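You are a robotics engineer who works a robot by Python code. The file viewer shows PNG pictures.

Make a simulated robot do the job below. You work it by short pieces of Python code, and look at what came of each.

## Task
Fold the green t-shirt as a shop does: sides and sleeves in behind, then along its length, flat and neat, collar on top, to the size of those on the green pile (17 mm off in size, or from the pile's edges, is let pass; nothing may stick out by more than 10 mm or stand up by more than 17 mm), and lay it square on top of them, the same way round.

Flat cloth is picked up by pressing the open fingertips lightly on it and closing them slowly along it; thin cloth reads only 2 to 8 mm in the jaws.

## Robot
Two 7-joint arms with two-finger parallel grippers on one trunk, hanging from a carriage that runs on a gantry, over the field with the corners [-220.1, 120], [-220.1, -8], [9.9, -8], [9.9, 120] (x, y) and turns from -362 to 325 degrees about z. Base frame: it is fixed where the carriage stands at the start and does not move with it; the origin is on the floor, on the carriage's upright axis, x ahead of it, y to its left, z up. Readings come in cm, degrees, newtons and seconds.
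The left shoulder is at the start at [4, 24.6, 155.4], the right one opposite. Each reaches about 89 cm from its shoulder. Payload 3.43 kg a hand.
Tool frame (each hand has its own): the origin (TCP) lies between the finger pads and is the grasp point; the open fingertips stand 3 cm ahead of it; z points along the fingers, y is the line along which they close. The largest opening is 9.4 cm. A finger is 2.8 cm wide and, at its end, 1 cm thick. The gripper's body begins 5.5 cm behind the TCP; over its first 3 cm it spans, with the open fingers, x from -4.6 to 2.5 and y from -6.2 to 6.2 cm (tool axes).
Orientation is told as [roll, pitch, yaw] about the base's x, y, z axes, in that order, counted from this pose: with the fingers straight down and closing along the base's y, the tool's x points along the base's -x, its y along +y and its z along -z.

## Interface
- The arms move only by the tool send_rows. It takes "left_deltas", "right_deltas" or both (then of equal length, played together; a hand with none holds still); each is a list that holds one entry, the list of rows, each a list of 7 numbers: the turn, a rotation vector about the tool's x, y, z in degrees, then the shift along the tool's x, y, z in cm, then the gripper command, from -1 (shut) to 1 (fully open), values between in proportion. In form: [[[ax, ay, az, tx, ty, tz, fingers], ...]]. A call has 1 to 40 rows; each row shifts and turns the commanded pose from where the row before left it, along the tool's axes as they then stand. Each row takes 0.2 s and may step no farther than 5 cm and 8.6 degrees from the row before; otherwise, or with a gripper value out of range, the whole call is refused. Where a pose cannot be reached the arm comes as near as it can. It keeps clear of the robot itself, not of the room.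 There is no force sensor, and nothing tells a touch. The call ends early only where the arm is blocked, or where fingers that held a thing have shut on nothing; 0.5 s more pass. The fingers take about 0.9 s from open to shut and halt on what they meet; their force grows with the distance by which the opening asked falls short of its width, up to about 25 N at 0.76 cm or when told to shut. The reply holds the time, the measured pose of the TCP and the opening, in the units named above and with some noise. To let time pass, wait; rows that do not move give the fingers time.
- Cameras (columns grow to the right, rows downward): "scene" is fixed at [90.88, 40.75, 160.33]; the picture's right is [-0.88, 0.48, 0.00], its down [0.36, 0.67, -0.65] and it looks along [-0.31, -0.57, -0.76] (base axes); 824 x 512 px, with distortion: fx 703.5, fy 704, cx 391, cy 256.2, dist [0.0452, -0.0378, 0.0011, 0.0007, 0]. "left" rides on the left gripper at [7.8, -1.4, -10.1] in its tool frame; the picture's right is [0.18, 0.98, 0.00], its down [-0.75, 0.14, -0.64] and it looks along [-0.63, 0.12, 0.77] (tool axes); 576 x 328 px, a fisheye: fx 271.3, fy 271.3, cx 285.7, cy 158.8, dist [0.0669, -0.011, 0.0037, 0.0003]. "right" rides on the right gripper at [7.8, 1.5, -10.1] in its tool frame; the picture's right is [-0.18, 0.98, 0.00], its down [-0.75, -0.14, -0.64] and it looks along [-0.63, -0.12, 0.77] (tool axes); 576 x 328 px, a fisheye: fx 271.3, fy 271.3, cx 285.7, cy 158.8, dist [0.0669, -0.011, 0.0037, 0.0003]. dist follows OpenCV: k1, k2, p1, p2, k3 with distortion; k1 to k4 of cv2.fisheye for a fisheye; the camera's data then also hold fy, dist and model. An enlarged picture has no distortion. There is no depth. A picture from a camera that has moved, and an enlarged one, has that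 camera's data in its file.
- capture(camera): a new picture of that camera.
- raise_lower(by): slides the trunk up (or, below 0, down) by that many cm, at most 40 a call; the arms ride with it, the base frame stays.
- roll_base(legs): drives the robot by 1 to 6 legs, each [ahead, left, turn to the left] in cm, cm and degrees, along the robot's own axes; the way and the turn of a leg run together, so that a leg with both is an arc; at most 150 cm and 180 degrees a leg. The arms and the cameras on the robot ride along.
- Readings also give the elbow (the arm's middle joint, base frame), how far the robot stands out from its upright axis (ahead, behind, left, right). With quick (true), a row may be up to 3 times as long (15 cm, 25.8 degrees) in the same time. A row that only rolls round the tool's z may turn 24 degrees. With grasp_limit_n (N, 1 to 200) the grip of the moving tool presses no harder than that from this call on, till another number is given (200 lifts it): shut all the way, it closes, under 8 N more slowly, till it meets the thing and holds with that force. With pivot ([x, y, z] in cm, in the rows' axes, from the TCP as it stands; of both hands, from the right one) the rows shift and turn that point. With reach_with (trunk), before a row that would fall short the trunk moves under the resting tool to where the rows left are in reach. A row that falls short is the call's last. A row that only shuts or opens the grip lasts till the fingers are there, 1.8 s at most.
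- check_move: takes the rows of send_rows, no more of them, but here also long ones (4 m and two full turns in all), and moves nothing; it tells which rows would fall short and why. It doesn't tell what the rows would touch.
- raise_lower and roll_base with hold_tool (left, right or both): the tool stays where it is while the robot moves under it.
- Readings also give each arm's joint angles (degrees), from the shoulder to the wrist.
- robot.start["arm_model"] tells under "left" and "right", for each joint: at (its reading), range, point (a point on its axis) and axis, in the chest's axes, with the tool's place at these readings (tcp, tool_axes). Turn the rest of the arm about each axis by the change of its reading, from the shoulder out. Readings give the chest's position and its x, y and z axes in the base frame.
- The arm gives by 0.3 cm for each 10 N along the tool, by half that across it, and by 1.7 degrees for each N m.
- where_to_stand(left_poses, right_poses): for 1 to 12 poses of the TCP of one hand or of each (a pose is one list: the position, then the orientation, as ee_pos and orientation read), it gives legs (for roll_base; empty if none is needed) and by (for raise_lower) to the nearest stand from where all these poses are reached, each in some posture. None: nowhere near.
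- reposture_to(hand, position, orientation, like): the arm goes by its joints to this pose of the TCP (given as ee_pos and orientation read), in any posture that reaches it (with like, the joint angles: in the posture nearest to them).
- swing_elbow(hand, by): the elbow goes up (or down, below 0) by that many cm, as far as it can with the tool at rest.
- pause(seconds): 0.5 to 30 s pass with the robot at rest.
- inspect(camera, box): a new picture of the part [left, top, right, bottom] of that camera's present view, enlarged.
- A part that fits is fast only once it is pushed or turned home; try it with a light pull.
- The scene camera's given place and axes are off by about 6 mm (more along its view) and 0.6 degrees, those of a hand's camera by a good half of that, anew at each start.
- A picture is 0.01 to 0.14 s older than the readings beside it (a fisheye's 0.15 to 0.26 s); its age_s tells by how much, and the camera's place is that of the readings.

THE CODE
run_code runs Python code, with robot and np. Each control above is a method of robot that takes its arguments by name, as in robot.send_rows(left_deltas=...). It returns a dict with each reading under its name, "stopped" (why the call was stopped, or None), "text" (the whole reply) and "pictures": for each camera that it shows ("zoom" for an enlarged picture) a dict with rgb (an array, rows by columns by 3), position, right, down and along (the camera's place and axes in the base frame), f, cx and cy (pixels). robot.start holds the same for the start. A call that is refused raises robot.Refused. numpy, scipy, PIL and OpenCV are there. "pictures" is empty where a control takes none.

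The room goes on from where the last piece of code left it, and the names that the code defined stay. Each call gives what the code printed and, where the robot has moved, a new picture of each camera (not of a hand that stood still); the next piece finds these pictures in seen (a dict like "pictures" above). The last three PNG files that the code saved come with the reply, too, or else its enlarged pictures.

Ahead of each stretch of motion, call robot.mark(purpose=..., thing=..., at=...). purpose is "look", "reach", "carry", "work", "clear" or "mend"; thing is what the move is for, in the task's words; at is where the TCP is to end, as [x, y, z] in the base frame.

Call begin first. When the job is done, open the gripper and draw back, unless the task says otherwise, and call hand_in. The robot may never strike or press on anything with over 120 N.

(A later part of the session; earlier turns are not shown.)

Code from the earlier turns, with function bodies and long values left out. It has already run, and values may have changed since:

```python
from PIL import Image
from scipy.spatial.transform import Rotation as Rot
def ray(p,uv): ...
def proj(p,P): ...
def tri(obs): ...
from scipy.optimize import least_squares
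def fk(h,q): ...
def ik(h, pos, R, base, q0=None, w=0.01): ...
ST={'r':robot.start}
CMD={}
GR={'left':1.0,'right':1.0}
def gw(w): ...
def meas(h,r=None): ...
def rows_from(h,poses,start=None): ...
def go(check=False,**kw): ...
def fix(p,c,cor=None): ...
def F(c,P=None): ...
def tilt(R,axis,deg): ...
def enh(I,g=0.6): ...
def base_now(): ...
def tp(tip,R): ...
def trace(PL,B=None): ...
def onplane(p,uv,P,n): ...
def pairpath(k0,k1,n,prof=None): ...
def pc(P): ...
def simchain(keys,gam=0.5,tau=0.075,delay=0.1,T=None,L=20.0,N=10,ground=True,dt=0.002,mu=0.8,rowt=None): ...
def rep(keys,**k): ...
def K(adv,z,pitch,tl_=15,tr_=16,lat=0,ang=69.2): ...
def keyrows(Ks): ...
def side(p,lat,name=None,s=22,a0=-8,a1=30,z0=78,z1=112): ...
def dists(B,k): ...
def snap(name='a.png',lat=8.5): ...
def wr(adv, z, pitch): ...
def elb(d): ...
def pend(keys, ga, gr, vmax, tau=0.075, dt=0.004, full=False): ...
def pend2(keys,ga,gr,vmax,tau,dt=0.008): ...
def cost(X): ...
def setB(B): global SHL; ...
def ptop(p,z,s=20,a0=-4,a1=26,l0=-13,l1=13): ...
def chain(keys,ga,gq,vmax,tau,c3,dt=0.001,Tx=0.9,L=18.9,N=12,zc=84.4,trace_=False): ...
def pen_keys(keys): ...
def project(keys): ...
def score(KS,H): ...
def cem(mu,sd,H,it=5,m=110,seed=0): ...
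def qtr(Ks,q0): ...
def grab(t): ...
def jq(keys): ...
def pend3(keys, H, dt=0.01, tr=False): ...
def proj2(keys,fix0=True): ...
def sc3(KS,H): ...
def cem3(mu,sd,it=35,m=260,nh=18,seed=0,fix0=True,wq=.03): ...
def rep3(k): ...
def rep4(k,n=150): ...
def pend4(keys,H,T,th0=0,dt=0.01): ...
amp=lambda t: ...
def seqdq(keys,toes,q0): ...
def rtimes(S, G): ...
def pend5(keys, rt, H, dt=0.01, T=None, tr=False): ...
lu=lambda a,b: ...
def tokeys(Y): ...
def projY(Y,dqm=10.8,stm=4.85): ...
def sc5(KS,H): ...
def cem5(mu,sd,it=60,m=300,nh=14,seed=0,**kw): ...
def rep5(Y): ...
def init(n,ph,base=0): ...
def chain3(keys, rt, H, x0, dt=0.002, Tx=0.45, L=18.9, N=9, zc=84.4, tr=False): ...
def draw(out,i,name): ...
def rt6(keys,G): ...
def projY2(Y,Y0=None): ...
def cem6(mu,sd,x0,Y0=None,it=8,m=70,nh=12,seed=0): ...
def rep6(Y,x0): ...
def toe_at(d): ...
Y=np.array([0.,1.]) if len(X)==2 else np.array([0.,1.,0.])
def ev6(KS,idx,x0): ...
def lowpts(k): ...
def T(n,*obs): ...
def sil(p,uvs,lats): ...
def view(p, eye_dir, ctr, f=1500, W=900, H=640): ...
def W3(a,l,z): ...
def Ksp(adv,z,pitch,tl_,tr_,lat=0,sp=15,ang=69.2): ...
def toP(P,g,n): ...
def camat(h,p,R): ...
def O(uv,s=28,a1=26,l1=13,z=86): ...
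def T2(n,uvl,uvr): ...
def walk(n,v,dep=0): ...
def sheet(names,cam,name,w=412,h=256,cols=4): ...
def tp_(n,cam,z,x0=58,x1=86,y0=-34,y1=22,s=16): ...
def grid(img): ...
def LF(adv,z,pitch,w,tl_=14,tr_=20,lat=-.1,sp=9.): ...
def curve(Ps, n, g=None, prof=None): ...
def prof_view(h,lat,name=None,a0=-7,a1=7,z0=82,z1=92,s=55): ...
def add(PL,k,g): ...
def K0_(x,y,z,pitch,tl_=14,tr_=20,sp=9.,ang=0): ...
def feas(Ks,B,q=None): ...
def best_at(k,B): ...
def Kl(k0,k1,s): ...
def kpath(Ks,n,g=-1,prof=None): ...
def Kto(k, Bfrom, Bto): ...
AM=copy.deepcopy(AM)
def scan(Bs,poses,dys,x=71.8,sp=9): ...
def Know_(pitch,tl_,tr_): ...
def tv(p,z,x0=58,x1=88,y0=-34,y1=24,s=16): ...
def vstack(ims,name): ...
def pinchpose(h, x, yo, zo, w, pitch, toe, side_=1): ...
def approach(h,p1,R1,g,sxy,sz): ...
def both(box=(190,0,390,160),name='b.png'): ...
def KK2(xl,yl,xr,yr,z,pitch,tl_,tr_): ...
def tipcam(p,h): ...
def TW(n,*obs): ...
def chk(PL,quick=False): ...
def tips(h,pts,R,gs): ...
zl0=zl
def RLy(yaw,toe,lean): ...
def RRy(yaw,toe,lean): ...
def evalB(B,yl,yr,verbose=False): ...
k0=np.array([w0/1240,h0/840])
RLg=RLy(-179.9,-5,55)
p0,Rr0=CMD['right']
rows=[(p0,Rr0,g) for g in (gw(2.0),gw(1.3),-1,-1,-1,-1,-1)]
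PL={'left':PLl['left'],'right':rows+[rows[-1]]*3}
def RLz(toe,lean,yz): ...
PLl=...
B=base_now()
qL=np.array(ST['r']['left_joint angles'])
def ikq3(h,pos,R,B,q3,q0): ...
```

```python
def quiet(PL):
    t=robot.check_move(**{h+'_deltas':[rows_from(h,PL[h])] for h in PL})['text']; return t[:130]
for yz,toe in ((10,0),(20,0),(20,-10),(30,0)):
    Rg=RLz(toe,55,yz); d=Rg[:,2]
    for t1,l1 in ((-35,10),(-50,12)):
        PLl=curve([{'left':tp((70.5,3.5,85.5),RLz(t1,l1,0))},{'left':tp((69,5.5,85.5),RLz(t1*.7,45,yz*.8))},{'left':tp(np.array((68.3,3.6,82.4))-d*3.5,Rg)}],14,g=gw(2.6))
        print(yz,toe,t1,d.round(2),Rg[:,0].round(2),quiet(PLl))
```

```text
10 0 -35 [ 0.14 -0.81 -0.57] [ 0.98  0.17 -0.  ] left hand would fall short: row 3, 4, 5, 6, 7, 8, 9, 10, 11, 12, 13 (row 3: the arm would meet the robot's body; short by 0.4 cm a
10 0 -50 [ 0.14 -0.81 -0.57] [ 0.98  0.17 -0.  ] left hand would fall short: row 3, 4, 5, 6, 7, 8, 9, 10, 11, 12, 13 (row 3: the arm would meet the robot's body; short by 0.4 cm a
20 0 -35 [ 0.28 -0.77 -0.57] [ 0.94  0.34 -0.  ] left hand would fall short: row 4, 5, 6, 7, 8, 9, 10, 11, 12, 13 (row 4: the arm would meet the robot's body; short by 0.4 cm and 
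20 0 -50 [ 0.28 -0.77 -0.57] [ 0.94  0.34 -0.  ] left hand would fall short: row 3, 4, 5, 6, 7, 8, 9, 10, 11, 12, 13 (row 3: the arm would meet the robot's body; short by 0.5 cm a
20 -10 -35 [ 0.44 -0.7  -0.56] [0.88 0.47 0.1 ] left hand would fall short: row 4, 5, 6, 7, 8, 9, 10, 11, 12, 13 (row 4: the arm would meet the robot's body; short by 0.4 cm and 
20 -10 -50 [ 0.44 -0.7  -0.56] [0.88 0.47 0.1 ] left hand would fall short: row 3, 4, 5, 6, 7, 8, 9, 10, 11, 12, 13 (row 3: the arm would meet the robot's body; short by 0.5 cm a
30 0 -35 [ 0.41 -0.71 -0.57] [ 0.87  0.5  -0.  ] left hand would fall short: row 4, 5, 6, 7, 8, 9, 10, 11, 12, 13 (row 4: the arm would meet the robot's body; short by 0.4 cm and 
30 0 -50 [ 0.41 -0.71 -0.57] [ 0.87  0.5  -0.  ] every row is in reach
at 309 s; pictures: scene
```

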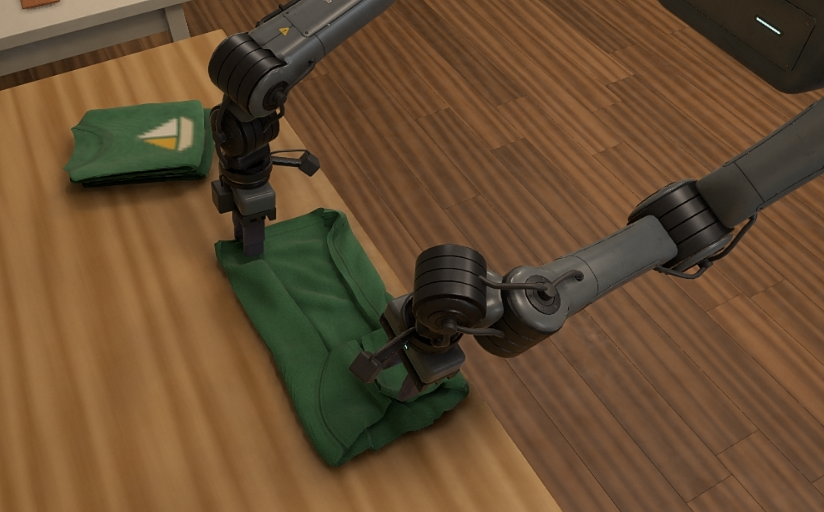

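```python
def chain(h,segs):
    # segs: list of (list of poses, n, g); returns rows, restoring CMD
    c0,g0=CMD[h],GR[h]; out=[]
    for Ps,n,g in segs:
        r=curve([{h:P} for P in Ps],n,g=g)[h]; out+=r; CMD[h]=r[-1][:2]; GR[h]=r[-1][2]
    CMD[h],GR[h]=c0,g0; return out
for yz in (15,20,25,30):
  for mid in ((-55,10,0,-38,45,28),(-60,12,0,-35,45,35)):
    Rg=RLz(0,55,yz); d=Rg[:,2]; G=np.array((68.3,3.2,82.4))
    Rh=tilt(Rg,Y,-35)
    rows=chain('left',[([tp((70.5,3.5,85.5),RLz(*mid[:3])),tp((69,5.5,85.5),RLz(*mid[3:])),tp(G-d*3.8,Rg)],16,gw(2.6)),([tp(G,Rg)],3,None),([tp((67,3.2,87),tilt(Rg,Y,-20)),tp((61.5,3.2,87.5),Rh)],7,-1),([tp((72,3.2,89),tilt(Rg,Y,-10)),tp((75.5,3.2,82.4),Rg)],8,-1)])
    print(yz,mid,quiet({'left':rows}))
```

```text
15 (-55, 10, 0, -38, 45, 28) every row is in reach
15 (-60, 12, 0, -35, 45, 35) every row is in reach
20 (-55, 10, 0, -38, 45, 28) every row is in reach
20 (-60, 12, 0, -35, 45, 35) every row is in reach
25 (-55, 10, 0, -38, 45, 28) every row is in reach
25 (-60, 12, 0, -35, 45, 35) every row is in reach
30 (-55, 10, 0, -38, 45, 28) every row is in reach
30 (-60, 12, 0, -35, 45, 35) every row is in reach
at 309 s; pictures: scene
```

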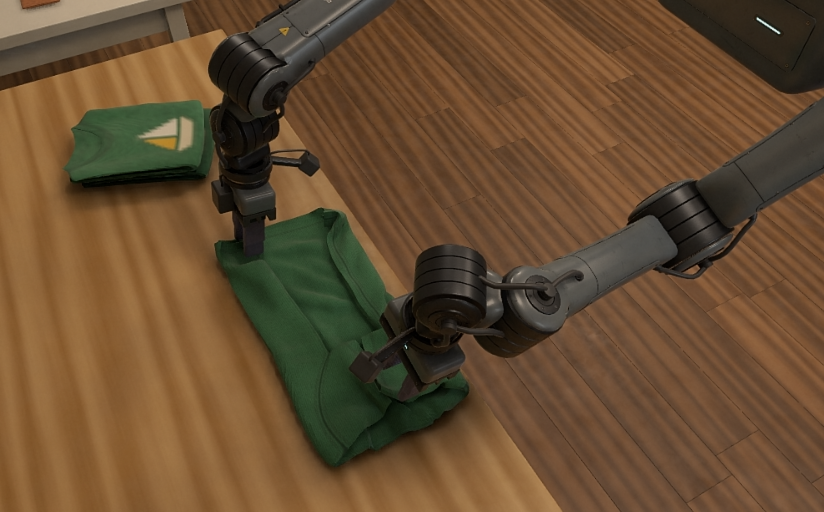

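```python
RLg=RLz(0,55,20); dL=RLg[:,2]; G=np.array((68.3,3.2,82.4)); mid=(-55,10,0,-38,45,28)
robot.mark(purpose='reach',thing='green t-shirt (near sleeve edge, far hem corner)',at=list(tp(G,RLg)[0]))
rowsL=chain('left',[([tp((70.5,3.5,85.5),RLz(*mid[:3])),tp((69,5.5,85.8),RLz(*mid[3:])),tp(G-dL*4.2,RLg)],17,gw(2.6))])
p0,Rr0=CMD['right']
rows=[(p0,Rr0,g) for g in (gw(2.1),gw(1.4))]+[(p0,Rr0,-1)]*15
PL={'left':rowsL,'right':rows}
if chk(PL): go(**PL)
zr,zl=both((200,30,380,170))
```

```text
every row is in reach {'left': (0.5, 7.6), 'right': (0.0, 0.0)}
t 313.9 stopped None chest [9.88, -7.69, 123.6] base [9.87, -7.71, -3.4]
  left [66.26, 8.68, 86.54] [55.1, 0.0, -160.0] w 2.73 q [25.6, 36.8, -20.2, 84.4, -66.9, -2.0, -61.4]
  right [77.34, -30.08, 83.8] [0.1, -8.2, 0.1] w 0.27 q [80.9, 4.1, -108.3, 24.6, -65.7, 10.2, 112.1]
  err left [-0.02 -0.06  0.01]
  err right [-0.04 -0.08  0.03]
at 314 s; pictures: scene, right, left, b.png
```

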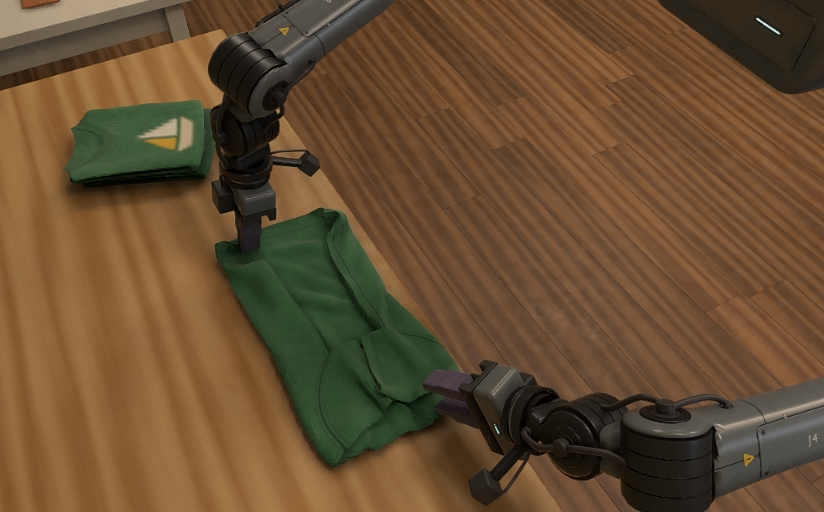

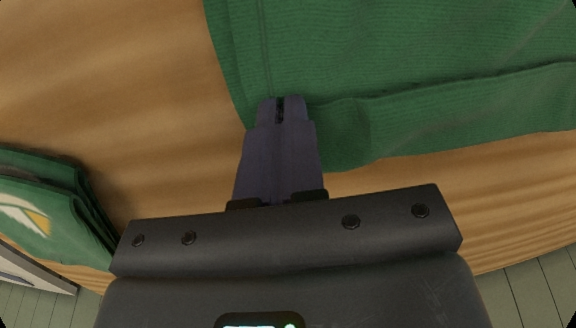

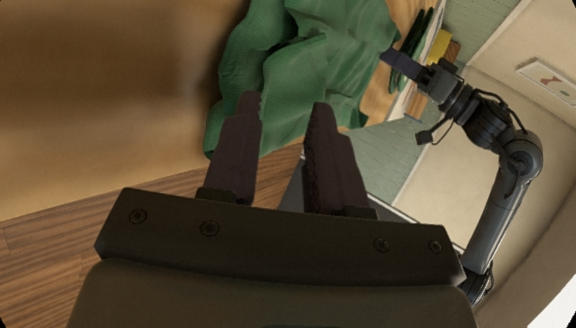

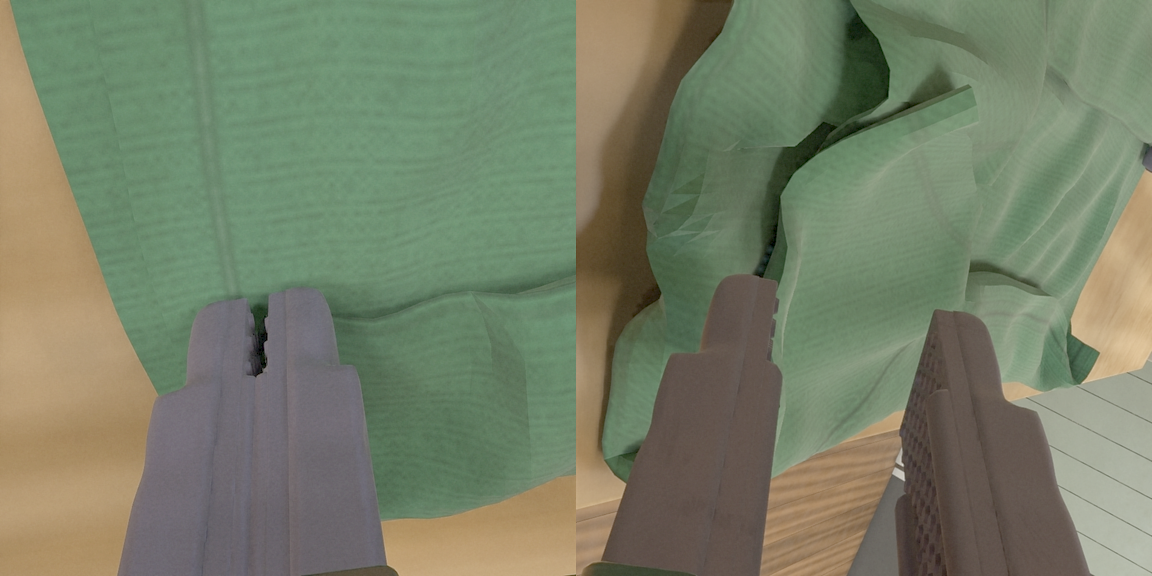

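```python
def curvetri(pa,ptsa,pb,polyb):
    polyb=np.array(polyb,float); t=np.linspace(0,len(polyb)-1,300); dense=np.stack([np.interp(t,np.arange(len(polyb)),polyb[:,i]) for i in (0,1)],1)
    Db=ray(pb,dense); ob=np.array(pb['position']); oa=np.array(pa['position'])
    for uv in ptsa:
        da=ray(pa,uv)[0]; n=np.cross(da,Db); e=np.abs(n@(ob-oa))/np.linalg.norm(n,axis=1); i=e.argmin()
        print(uv,*tri([(pa,uv),(pb,dense[i])]),dense[i].round())
z=robot.inspect(camera='left',box=[215,20,335,140])['pictures']['zoom']; zl2=fix(z,'left'); enh(Image.fromarray(zl2['rgb']),.5).resize((1152,1152),Image.BICUBIC).save('a.png')
z=robot.inspect(camera='scene',box=[310,320,480,470])['pictures']['zoom']; zs=fix(z,'scene'); enh(Image.fromarray(zs['rgb']),.5).save('c.png')
poly0=np.array([(665,475),(640,440),(600,400),(560,372),(520,361),(440,357),(380,345),(325,347)])*k0
curvetri(zl,[(395,87),(320,112),(255,137),(225,165),(205,197),(203,250)],zl0,poly0)
```

```text
(395, 87) [72.6   3.22 83.99] [0.0, 0.0] [303. 314.]
(320, 112) [71.59  4.07 83.02] [0.0, 0.0] [284. 282.]
(255, 137) [70.66  4.43 81.98] [0.0, 0.0] [266. 261.]
(225, 165) [69.91  4.61 81.62] [0.0, 0.0] [251. 251.]
(205, 197) [69.14  4.56 81.37] [0.01, 0.01] [234. 247.]
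(203, 250) [68.1   4.64 81.82] [0.01, 0.01] [209. 245.]
at 314 s; pictures: a.png, c.png
```

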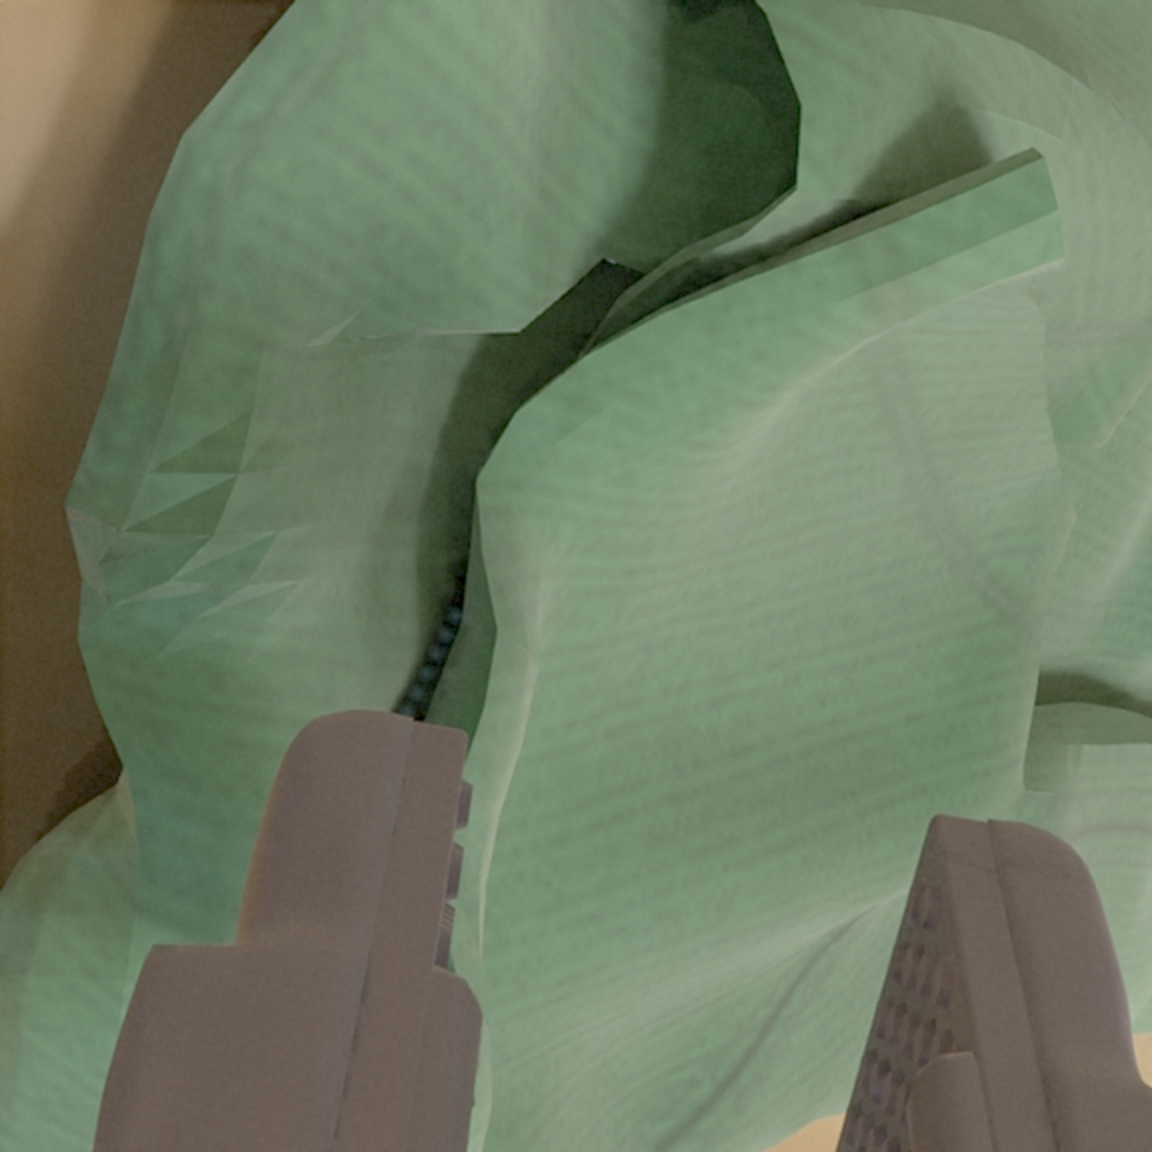

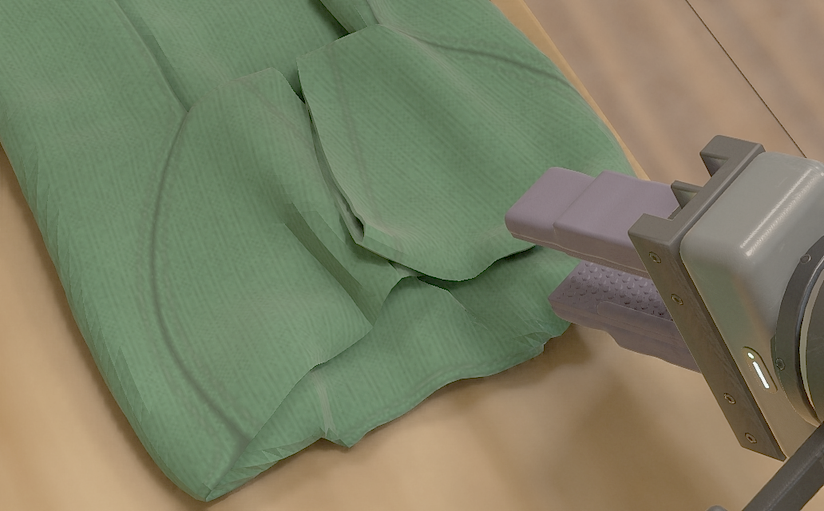

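```python
RLg=RLz(0,58,20); dL=RLg[:,2]; yup=RLg[:,1]*np.sign(RLg[2,1])
Pp=np.array((67.7,3.2,81.25)); G=Pp+yup*1.3; hd_=np.array([dL[0],dL[1],0]); hd_/=np.linalg.norm(hd_)
print(G, yup)
rowsL=chain('left',[([tp(G-hd_*3.0+[0,0,0.3],RLg),tp(G-hd_*2.6+[0,0,-0.1],RLg),tp(G,RLg)],11,gw(2.6))])
RRh=RRy(0,-8,35)
rowsR=chain('right',[([tp((77,-30.1,84.2),RRy(0,-8,10)),tp((72.3,-30.6,84.5),RRy(0,-8,28)),tp((71.9,-31.1,81.6),RRh)],11,-1)])
PL={'left':rowsL,'right':rowsR}
robot.mark(purpose='work',thing='green t-shirt (far flap: hem corner further in)',at=list(rowsR[-1][0]))
if chk(PL): go(**PL)
zr,zl=both((200,30,380,170))
```

```text
[67.93774772  2.55342742 82.35246085] [ 0.18288286 -0.49736353  0.8480468 ]
every row is in reach {'left': (0.7, 0.7), 'right': (1.0, 4.5)}
t 316.6 stopped None chest [9.89, -7.68, 123.66] base [9.87, -7.71, -3.4]
  left [67.07, 4.94, 83.98] [57.8, 0.2, -160.0] w 2.7 q [25.8, 32.1, -23.2, 79.7, -62.1, -2.0, -65.8]
  right [71.52, -32.89, 84.11] [35.4, -6.6, -4.6] w 0.24 q [71.8, 34.2, -87.1, 54.2, -57.0, 23.5, 110.4]
  err left [ 0.   -0.    0.04]
  err right [ 0.04 -0.09  0.08]
at 317 s; pictures: scene, right, left, b.png
```

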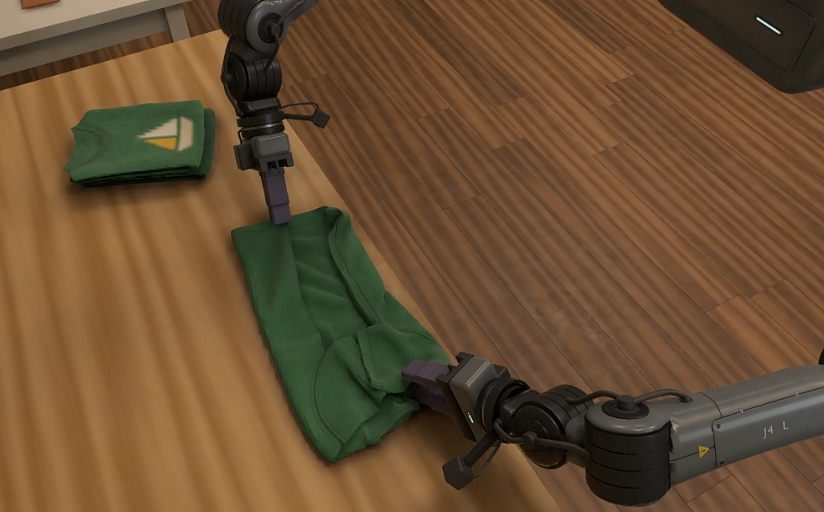

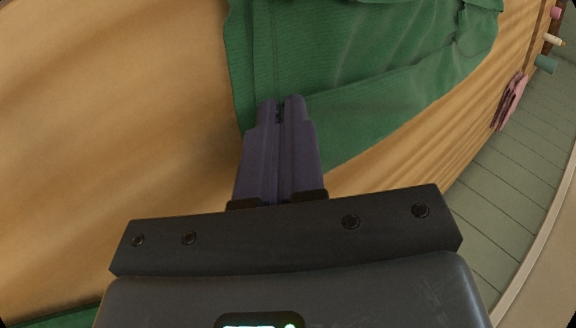

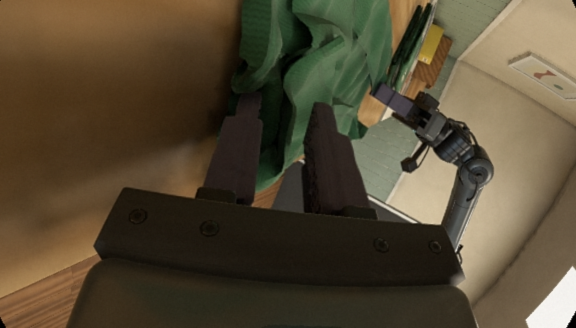

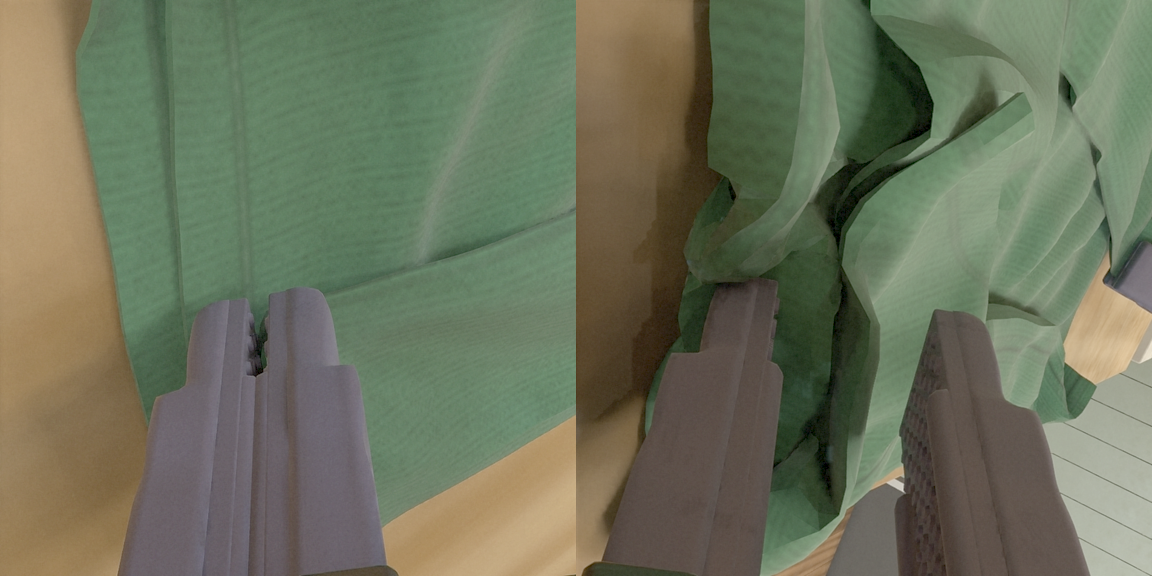

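```python
z=robot.inspect(camera='left',box=[215,30,365,180])['pictures']['zoom']; zl2=fix(z,'left'); enh(Image.fromarray(zl2['rgb']),.45).resize((1152,1152),Image.BICUBIC).save('a.png')
z=robot.inspect(camera='scene',box=[310,320,480,470])['pictures']['zoom']; zs=fix(z,'scene'); enh(Image.fromarray(zs['rgb']),.5).save('c.png')
z=robot.inspect(camera='scene',box=[200,180,480,480])['pictures']['zoom']; zs2=fix(z,'scene'); tv(zs2,80.7,58,88,-38,14,20).save('b.png')
```

```text
at 317 s; pictures: a.png, c.png, b.png
```

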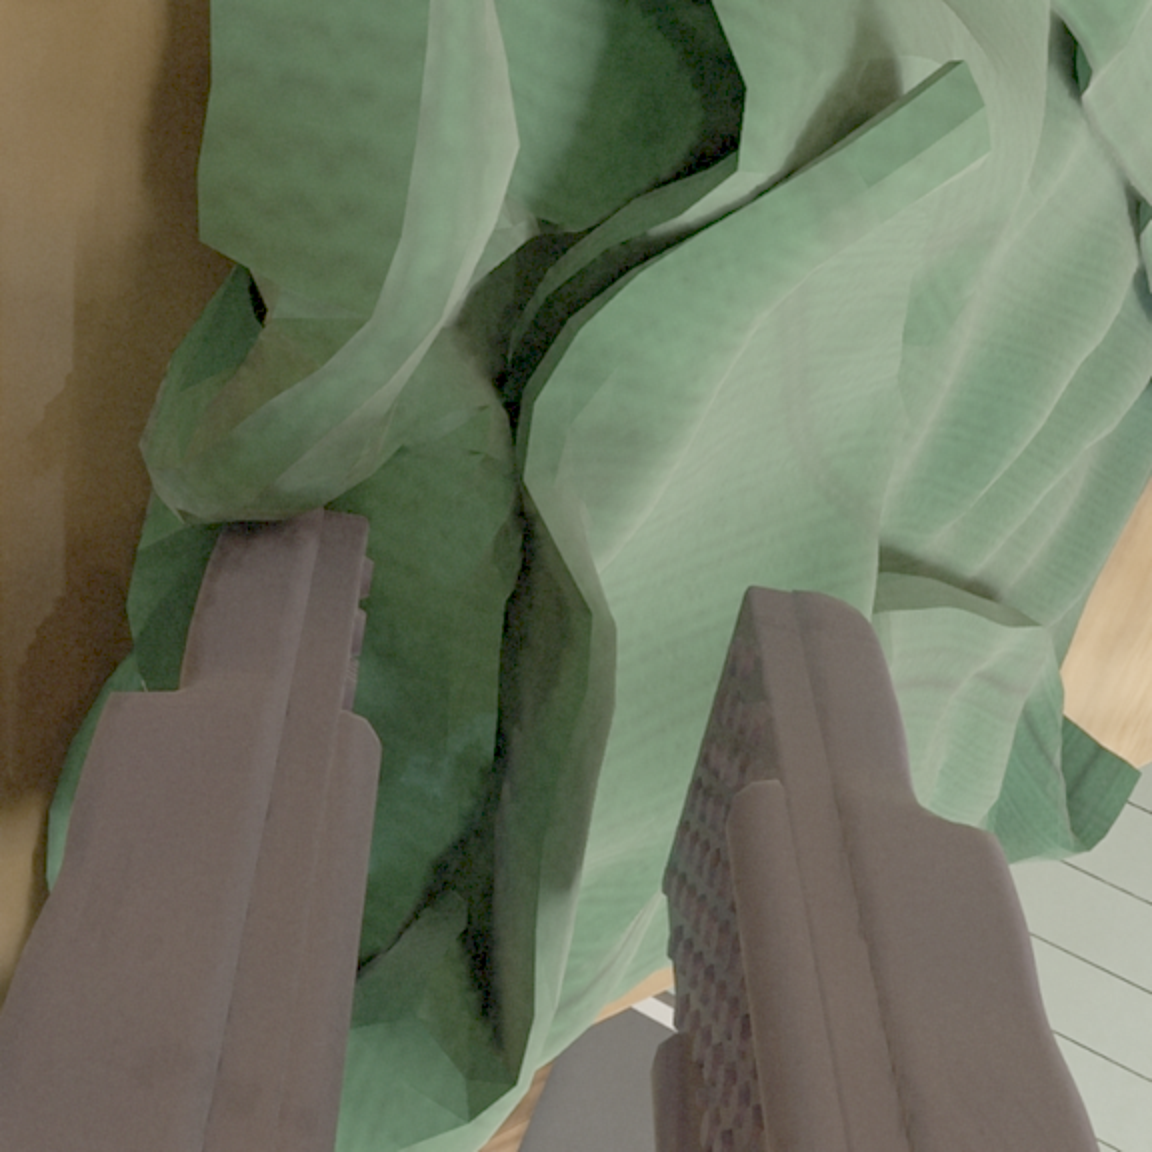

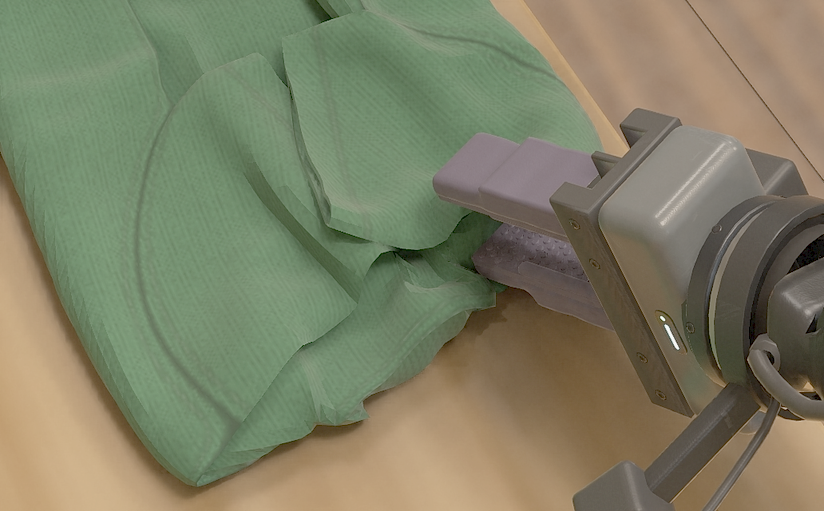

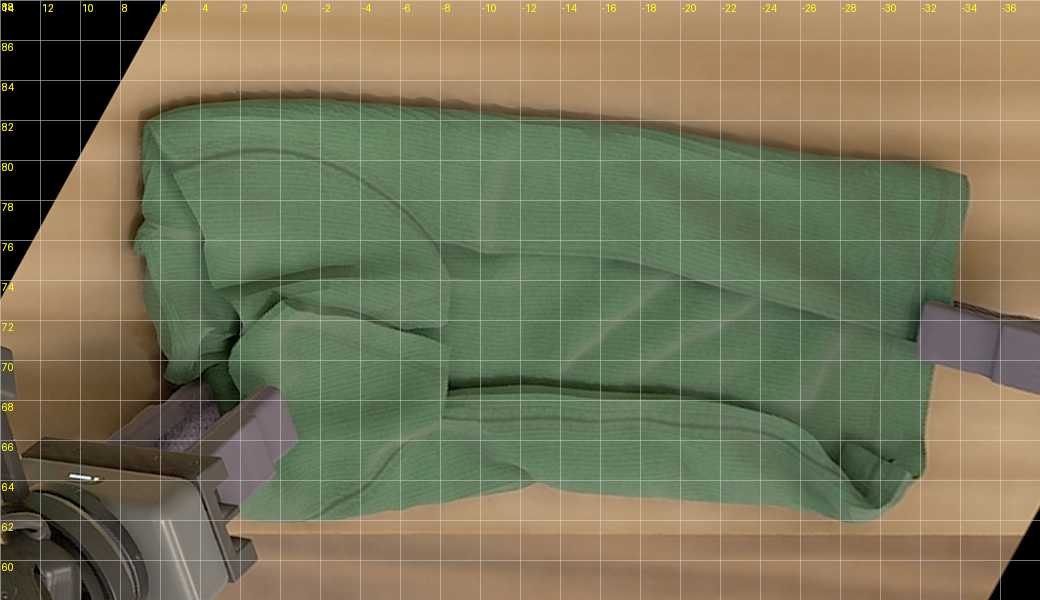

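```python
polyS=[(330,228),(365,240),(400,249),(425,249),(445,238),(462,218),(475,211)]
curvetri(zl2,[np.array(p)/2 for p in [(955,63),(700,225),(570,325),(528,420),(527,485),(590,600),(590,750)]],zs,polyS)
print(tri([(zl2,np.array((955,63))/2),(zs,(330,228))]))
print('far corner',tri([(zl2,np.array((512,400))/2),(zs,(388,252))]))
p,R_=meas('left'); 
for nm,sg in (('low',-1),('up',1)):
    for sx in (1.4,-1.4):
        q=p+3*R_[:,2]+sg*yup*1.35+sx*R_[:,0]; print(nm,q.round(2),(proj(zl2,q[None])*2).round(),proj(zs,q[None]).round())
```

```text
[477.5  31.5] [73.23  2.12 83.75] [0.0, 0.0] [348. 234.]
[350.  112.5] [71.62  3.09 82.79] [0.0, 0.0] [400. 249.]
[285.  162.5] [70.68  3.22 82.17] [0.0, 0.0] [424. 249.]
[264. 210.] [69.95  3.18 82.09] [0.0, 0.0] [440. 241.]
[263.5 242.5] [69.52  3.11 82.23] [0.0, 0.0] [450. 232.]
[295. 300.] [68.97  3.22 83.08] [0.0, 0.0] [465. 216.]
[295. 375.] [68.34  3.45 83.54] [0.32, 0.32] [475. 211.]
(array([73.46,  1.39, 83.44]), [0.13, 0.13])
far corner (array([70.74,  2.  , 81.07]), [0.84, 0.84])
low [69.01  3.71 81.24] [[358. 496.]] [[469. 252.]]
low [66.38  2.75 81.23] [[316. 806.]] [[517. 202.]]
up [69.51  2.36 83.53] [[712. 557.]] [[440. 198.]]
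up [66.87  1.41 83.52] [[633. 854.]] [[489. 149.]]
at 317 s; pictures: none, as the robot has not moved
```

```python
Gc=G+yup*0.6-dL*0.05
pL=[tp(G+(Gc-G)*s,RLg)+(g,) for s,g in ((.3,gw(2.0)),(.6,gw(1.4)),(.9,-1),(1,-1),(1,-1),(1,-1),(1,-1),(1,-1),(1,-1),(1,-1))]
t0=np.array((71.9,-31.1,81.6)); zR=RRh[:,2]
pR=[tp(t0+[0,0,-.25],RRh)+(-1,),tp(t0+[0,0,-.25],RRh)+(gw(1.5),),tp(t0+[0,0,-.15],RRh)+(gw(1.5),),tp(t0+[0,0,0],RRh)+(gw(1.5),),tp(t0+[0,-.1,.05],RRh)+(gw(1.5),)]
pR+=[tp(t0+np.array(d),RRh)+(gw(1.5),) for d in ((0,-.7,.15),(0,-1.7,.5),(0,-2.6,1.5),(0,-3,3.0),(0,-3,4.2))]
PL={'left':pL,'right':pR}
robot.mark(purpose='reach',thing='green t-shirt (near sleeve edge)',at=list(pL[-1][0]))
if chk(PL): go(**PL)
zr,zl=both((200,30,380,170))
```

```text
every row is in reach {'left': (0.2, 0.0), 'right': (1.6, 0.0)}
t 319.0 stopped None chest [9.89, -7.69, 123.66] base [9.87, -7.71, -3.4]
  left [67.16, 4.63, 84.46] [57.8, 0.2, -160.0] w 0.21 q [26.1, 32.0, -23.2, 80.2, -62.3, -2.4, -65.0]
  right [71.49, -35.94, 88.24] [35.4, -6.6, -4.6] w 1.44 q [75.3, 38.0, -86.0, 56.1, -61.8, 24.9, 109.3]
  err left [-0.   -0.06 -0.02]
  err right [ 0.01 -0.14  0.01]
at 319 s; pictures: scene, right, left, b.png
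```

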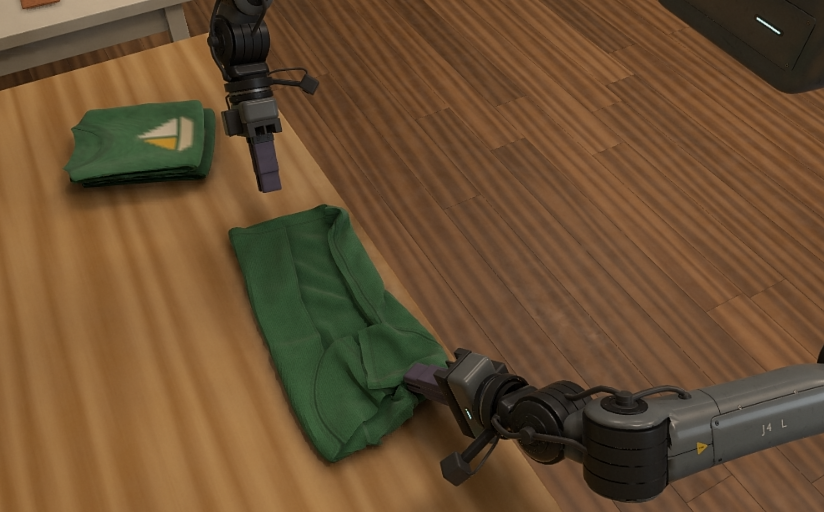

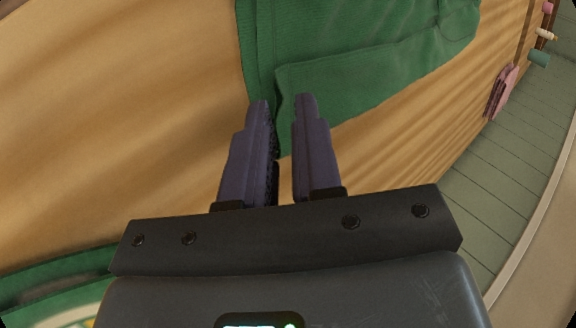

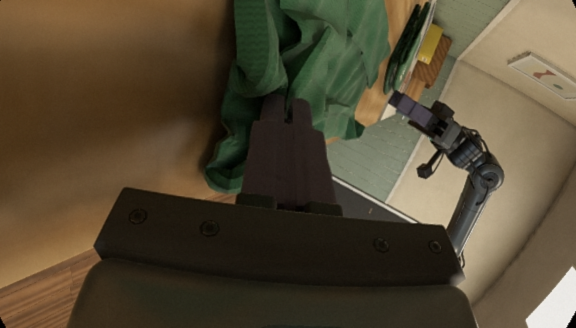

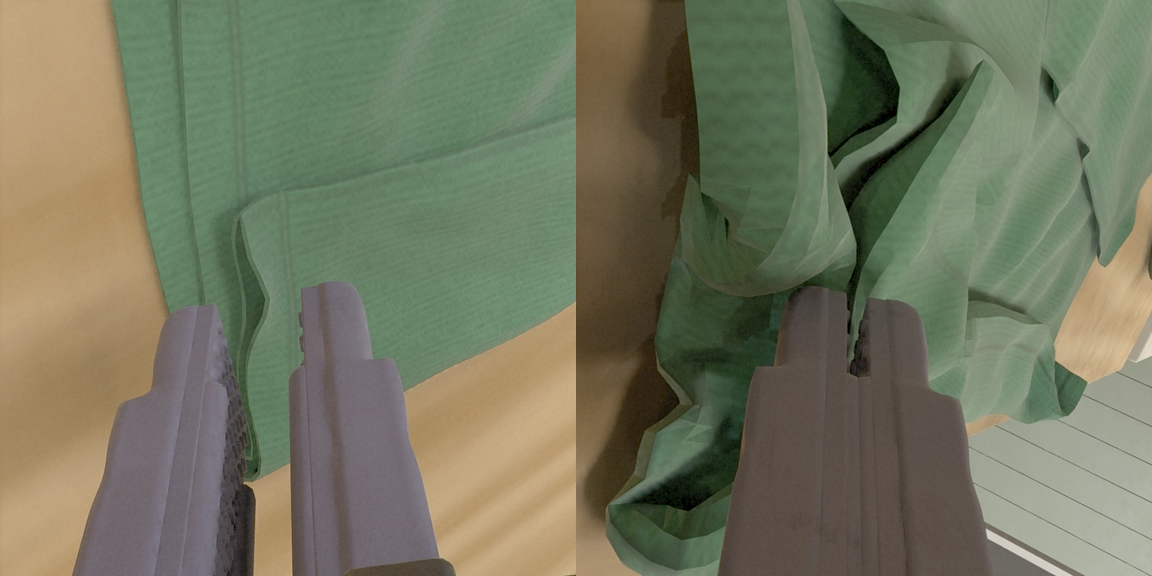

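```python
RLh=tilt(RLg,Y,-60)
RRc=RRy(90,-12,20)
rowsL=chain('left',[([tp((68,3.2,87.5),tilt(RLg,Y,-20)),tp((63,3.8,89),tilt(RLg,Y,-45)),tp((59.8,3.8,87.6),RLh)],12,-1)])
rowsR=chain('right',[([tp((72.5,-28,92),RRy(25,-8,28)),tp((73.8,-12,92),RRy(70,-10,22)),tp((73.8,-1.5,87.5),RRc)],17,gw(2.6))])
rowsL+=[rowsL[-1]]*5
PL={'left':rowsL,'right':rowsR}
trace(PL); chk(PL)
```

```text
[(35.7, 0), (34.3, 0), (33.1, 0), (32.1, 0), (30.6, 0), (28.9, 0), (27.7, 0), (26.4, 0), (24.0, 0), (23.6, 0), (22.0, 0), (20.0, 0), (19.2, 0), (17.6, 0), (15.7, 0), (13.6, 0), (13.4, 0)]
{'left': array([ -10.,   36.,  -14.,  104.,  -25.,   19., -119.]), 'right': array([  88.,   -3., -108.,   51.,  -51.,   11.,   59.])}
every row is in reach {'left': (1.2, 6.5), 'right': (2.6, 7.1)}
at 319 s; pictures: scene
```

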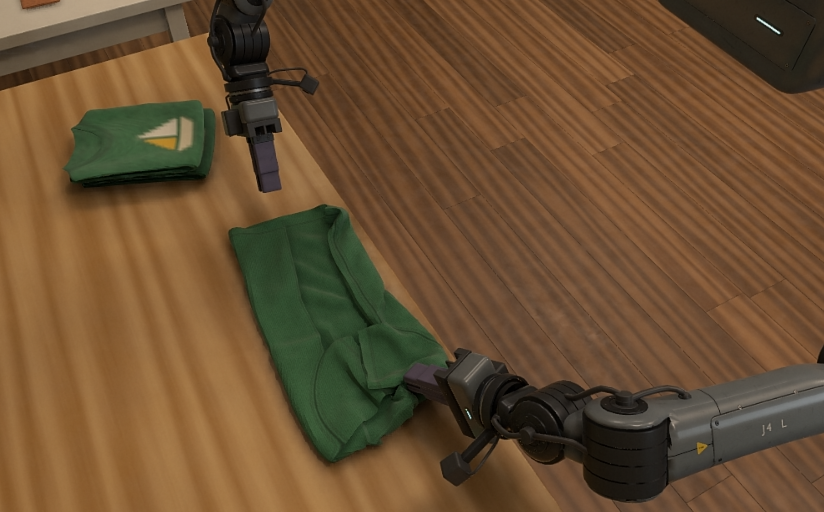

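```python
robot.mark(purpose='work',thing='green t-shirt (hold near sleeve up, reach far cuff)',at=list(rowsR[-1][0]))
go(**PL)
z=robot.inspect(camera='right',box=[170,0,400,200])['pictures']['zoom']; zr=fix(z,'right'); enh(Image.fromarray(zr['rgb']),.5).resize((1152,1152),Image.BICUBIC).save('a.png')
z=robot.inspect(camera='scene',box=[300,310,490,480])['pictures']['zoom']; zs=fix(z,'scene'); enh(Image.fromarray(zs['rgb']),.5).save('c.png')
```

```text
t 322.9 stopped None chest [9.89, -7.7, 123.74] base [9.87, -7.71, -3.4]
  left [57.98, 6.09, 87.62] [88.5, 54.5, -143.8] w 0.21 q [-9.4, 35.6, -14.3, 104.1, -24.1, 18.3, -118.9]
  right [73.18, -2.59, 90.29] [-11.9, -19.9, 90.2] w 2.46 q [88.3, -3.0, -108.5, 51.2, -51.0, 11.4, 59.0]
  err left [-0.01 -0.1  -0.02]
  err right [ 0.   -0.09  0.03]
at 323 s; pictures: scene, right, left, a.png, c.png
```

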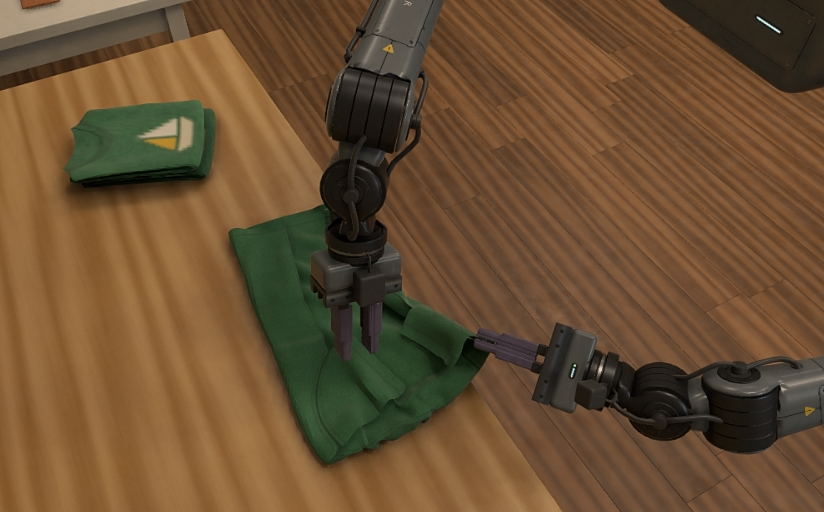

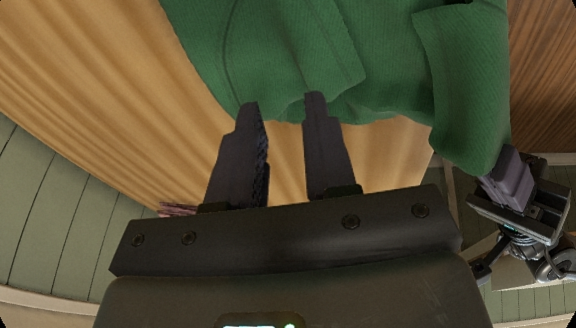

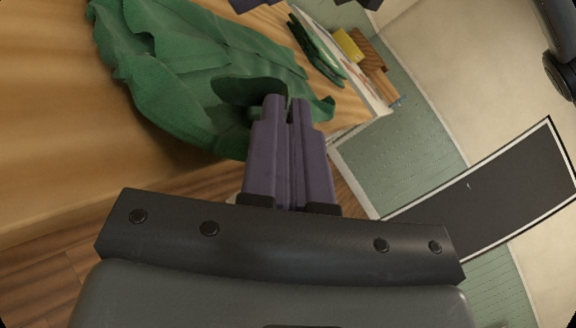

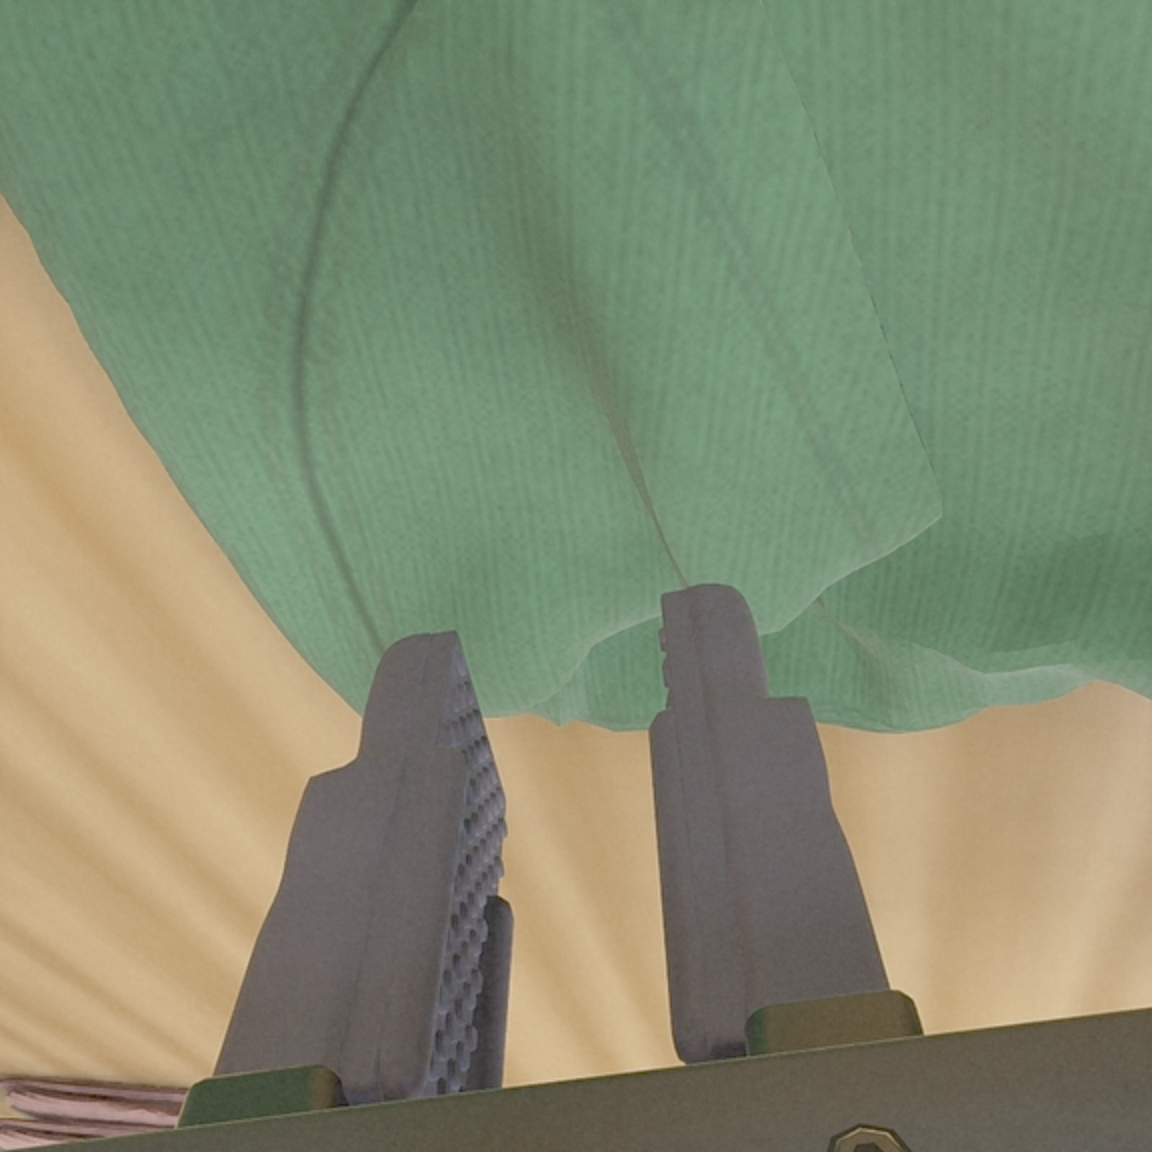

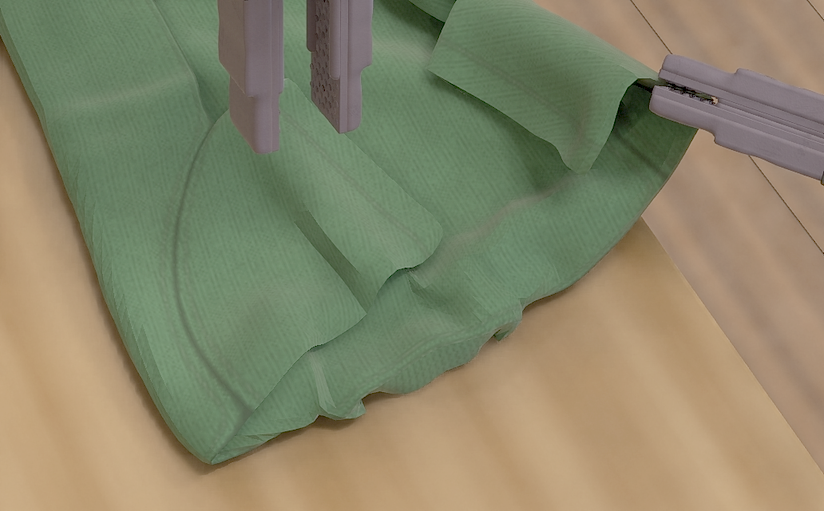

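```python
for n,a,b in (('cuff upper corner',(941,513),(442,240)),('kink',(820,595),(412,268)),('upper edge',(590,648),(315,348))):
    print(n,*tri([(zr,np.array(a)/2),(zs,b)]))
pr=F('right'); 
vstack([tv(zs,80.7,56,86,-14,12,22),tv(pr,80.7,56,86,-14,12,22)],'b.png')
z=robot.inspect(camera='left',box=[70,0,330,180])['pictures']['zoom']; zl=fix(z,'left'); enh(Image.fromarray(zl['rgb']),.45).resize((1300,900),Image.BICUBIC).save('a.png')
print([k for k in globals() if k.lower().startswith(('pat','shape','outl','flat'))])
```

```text
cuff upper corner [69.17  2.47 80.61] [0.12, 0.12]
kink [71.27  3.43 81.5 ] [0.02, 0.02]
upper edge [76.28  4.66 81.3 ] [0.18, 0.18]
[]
at 323 s; pictures: b.png, a.png
```

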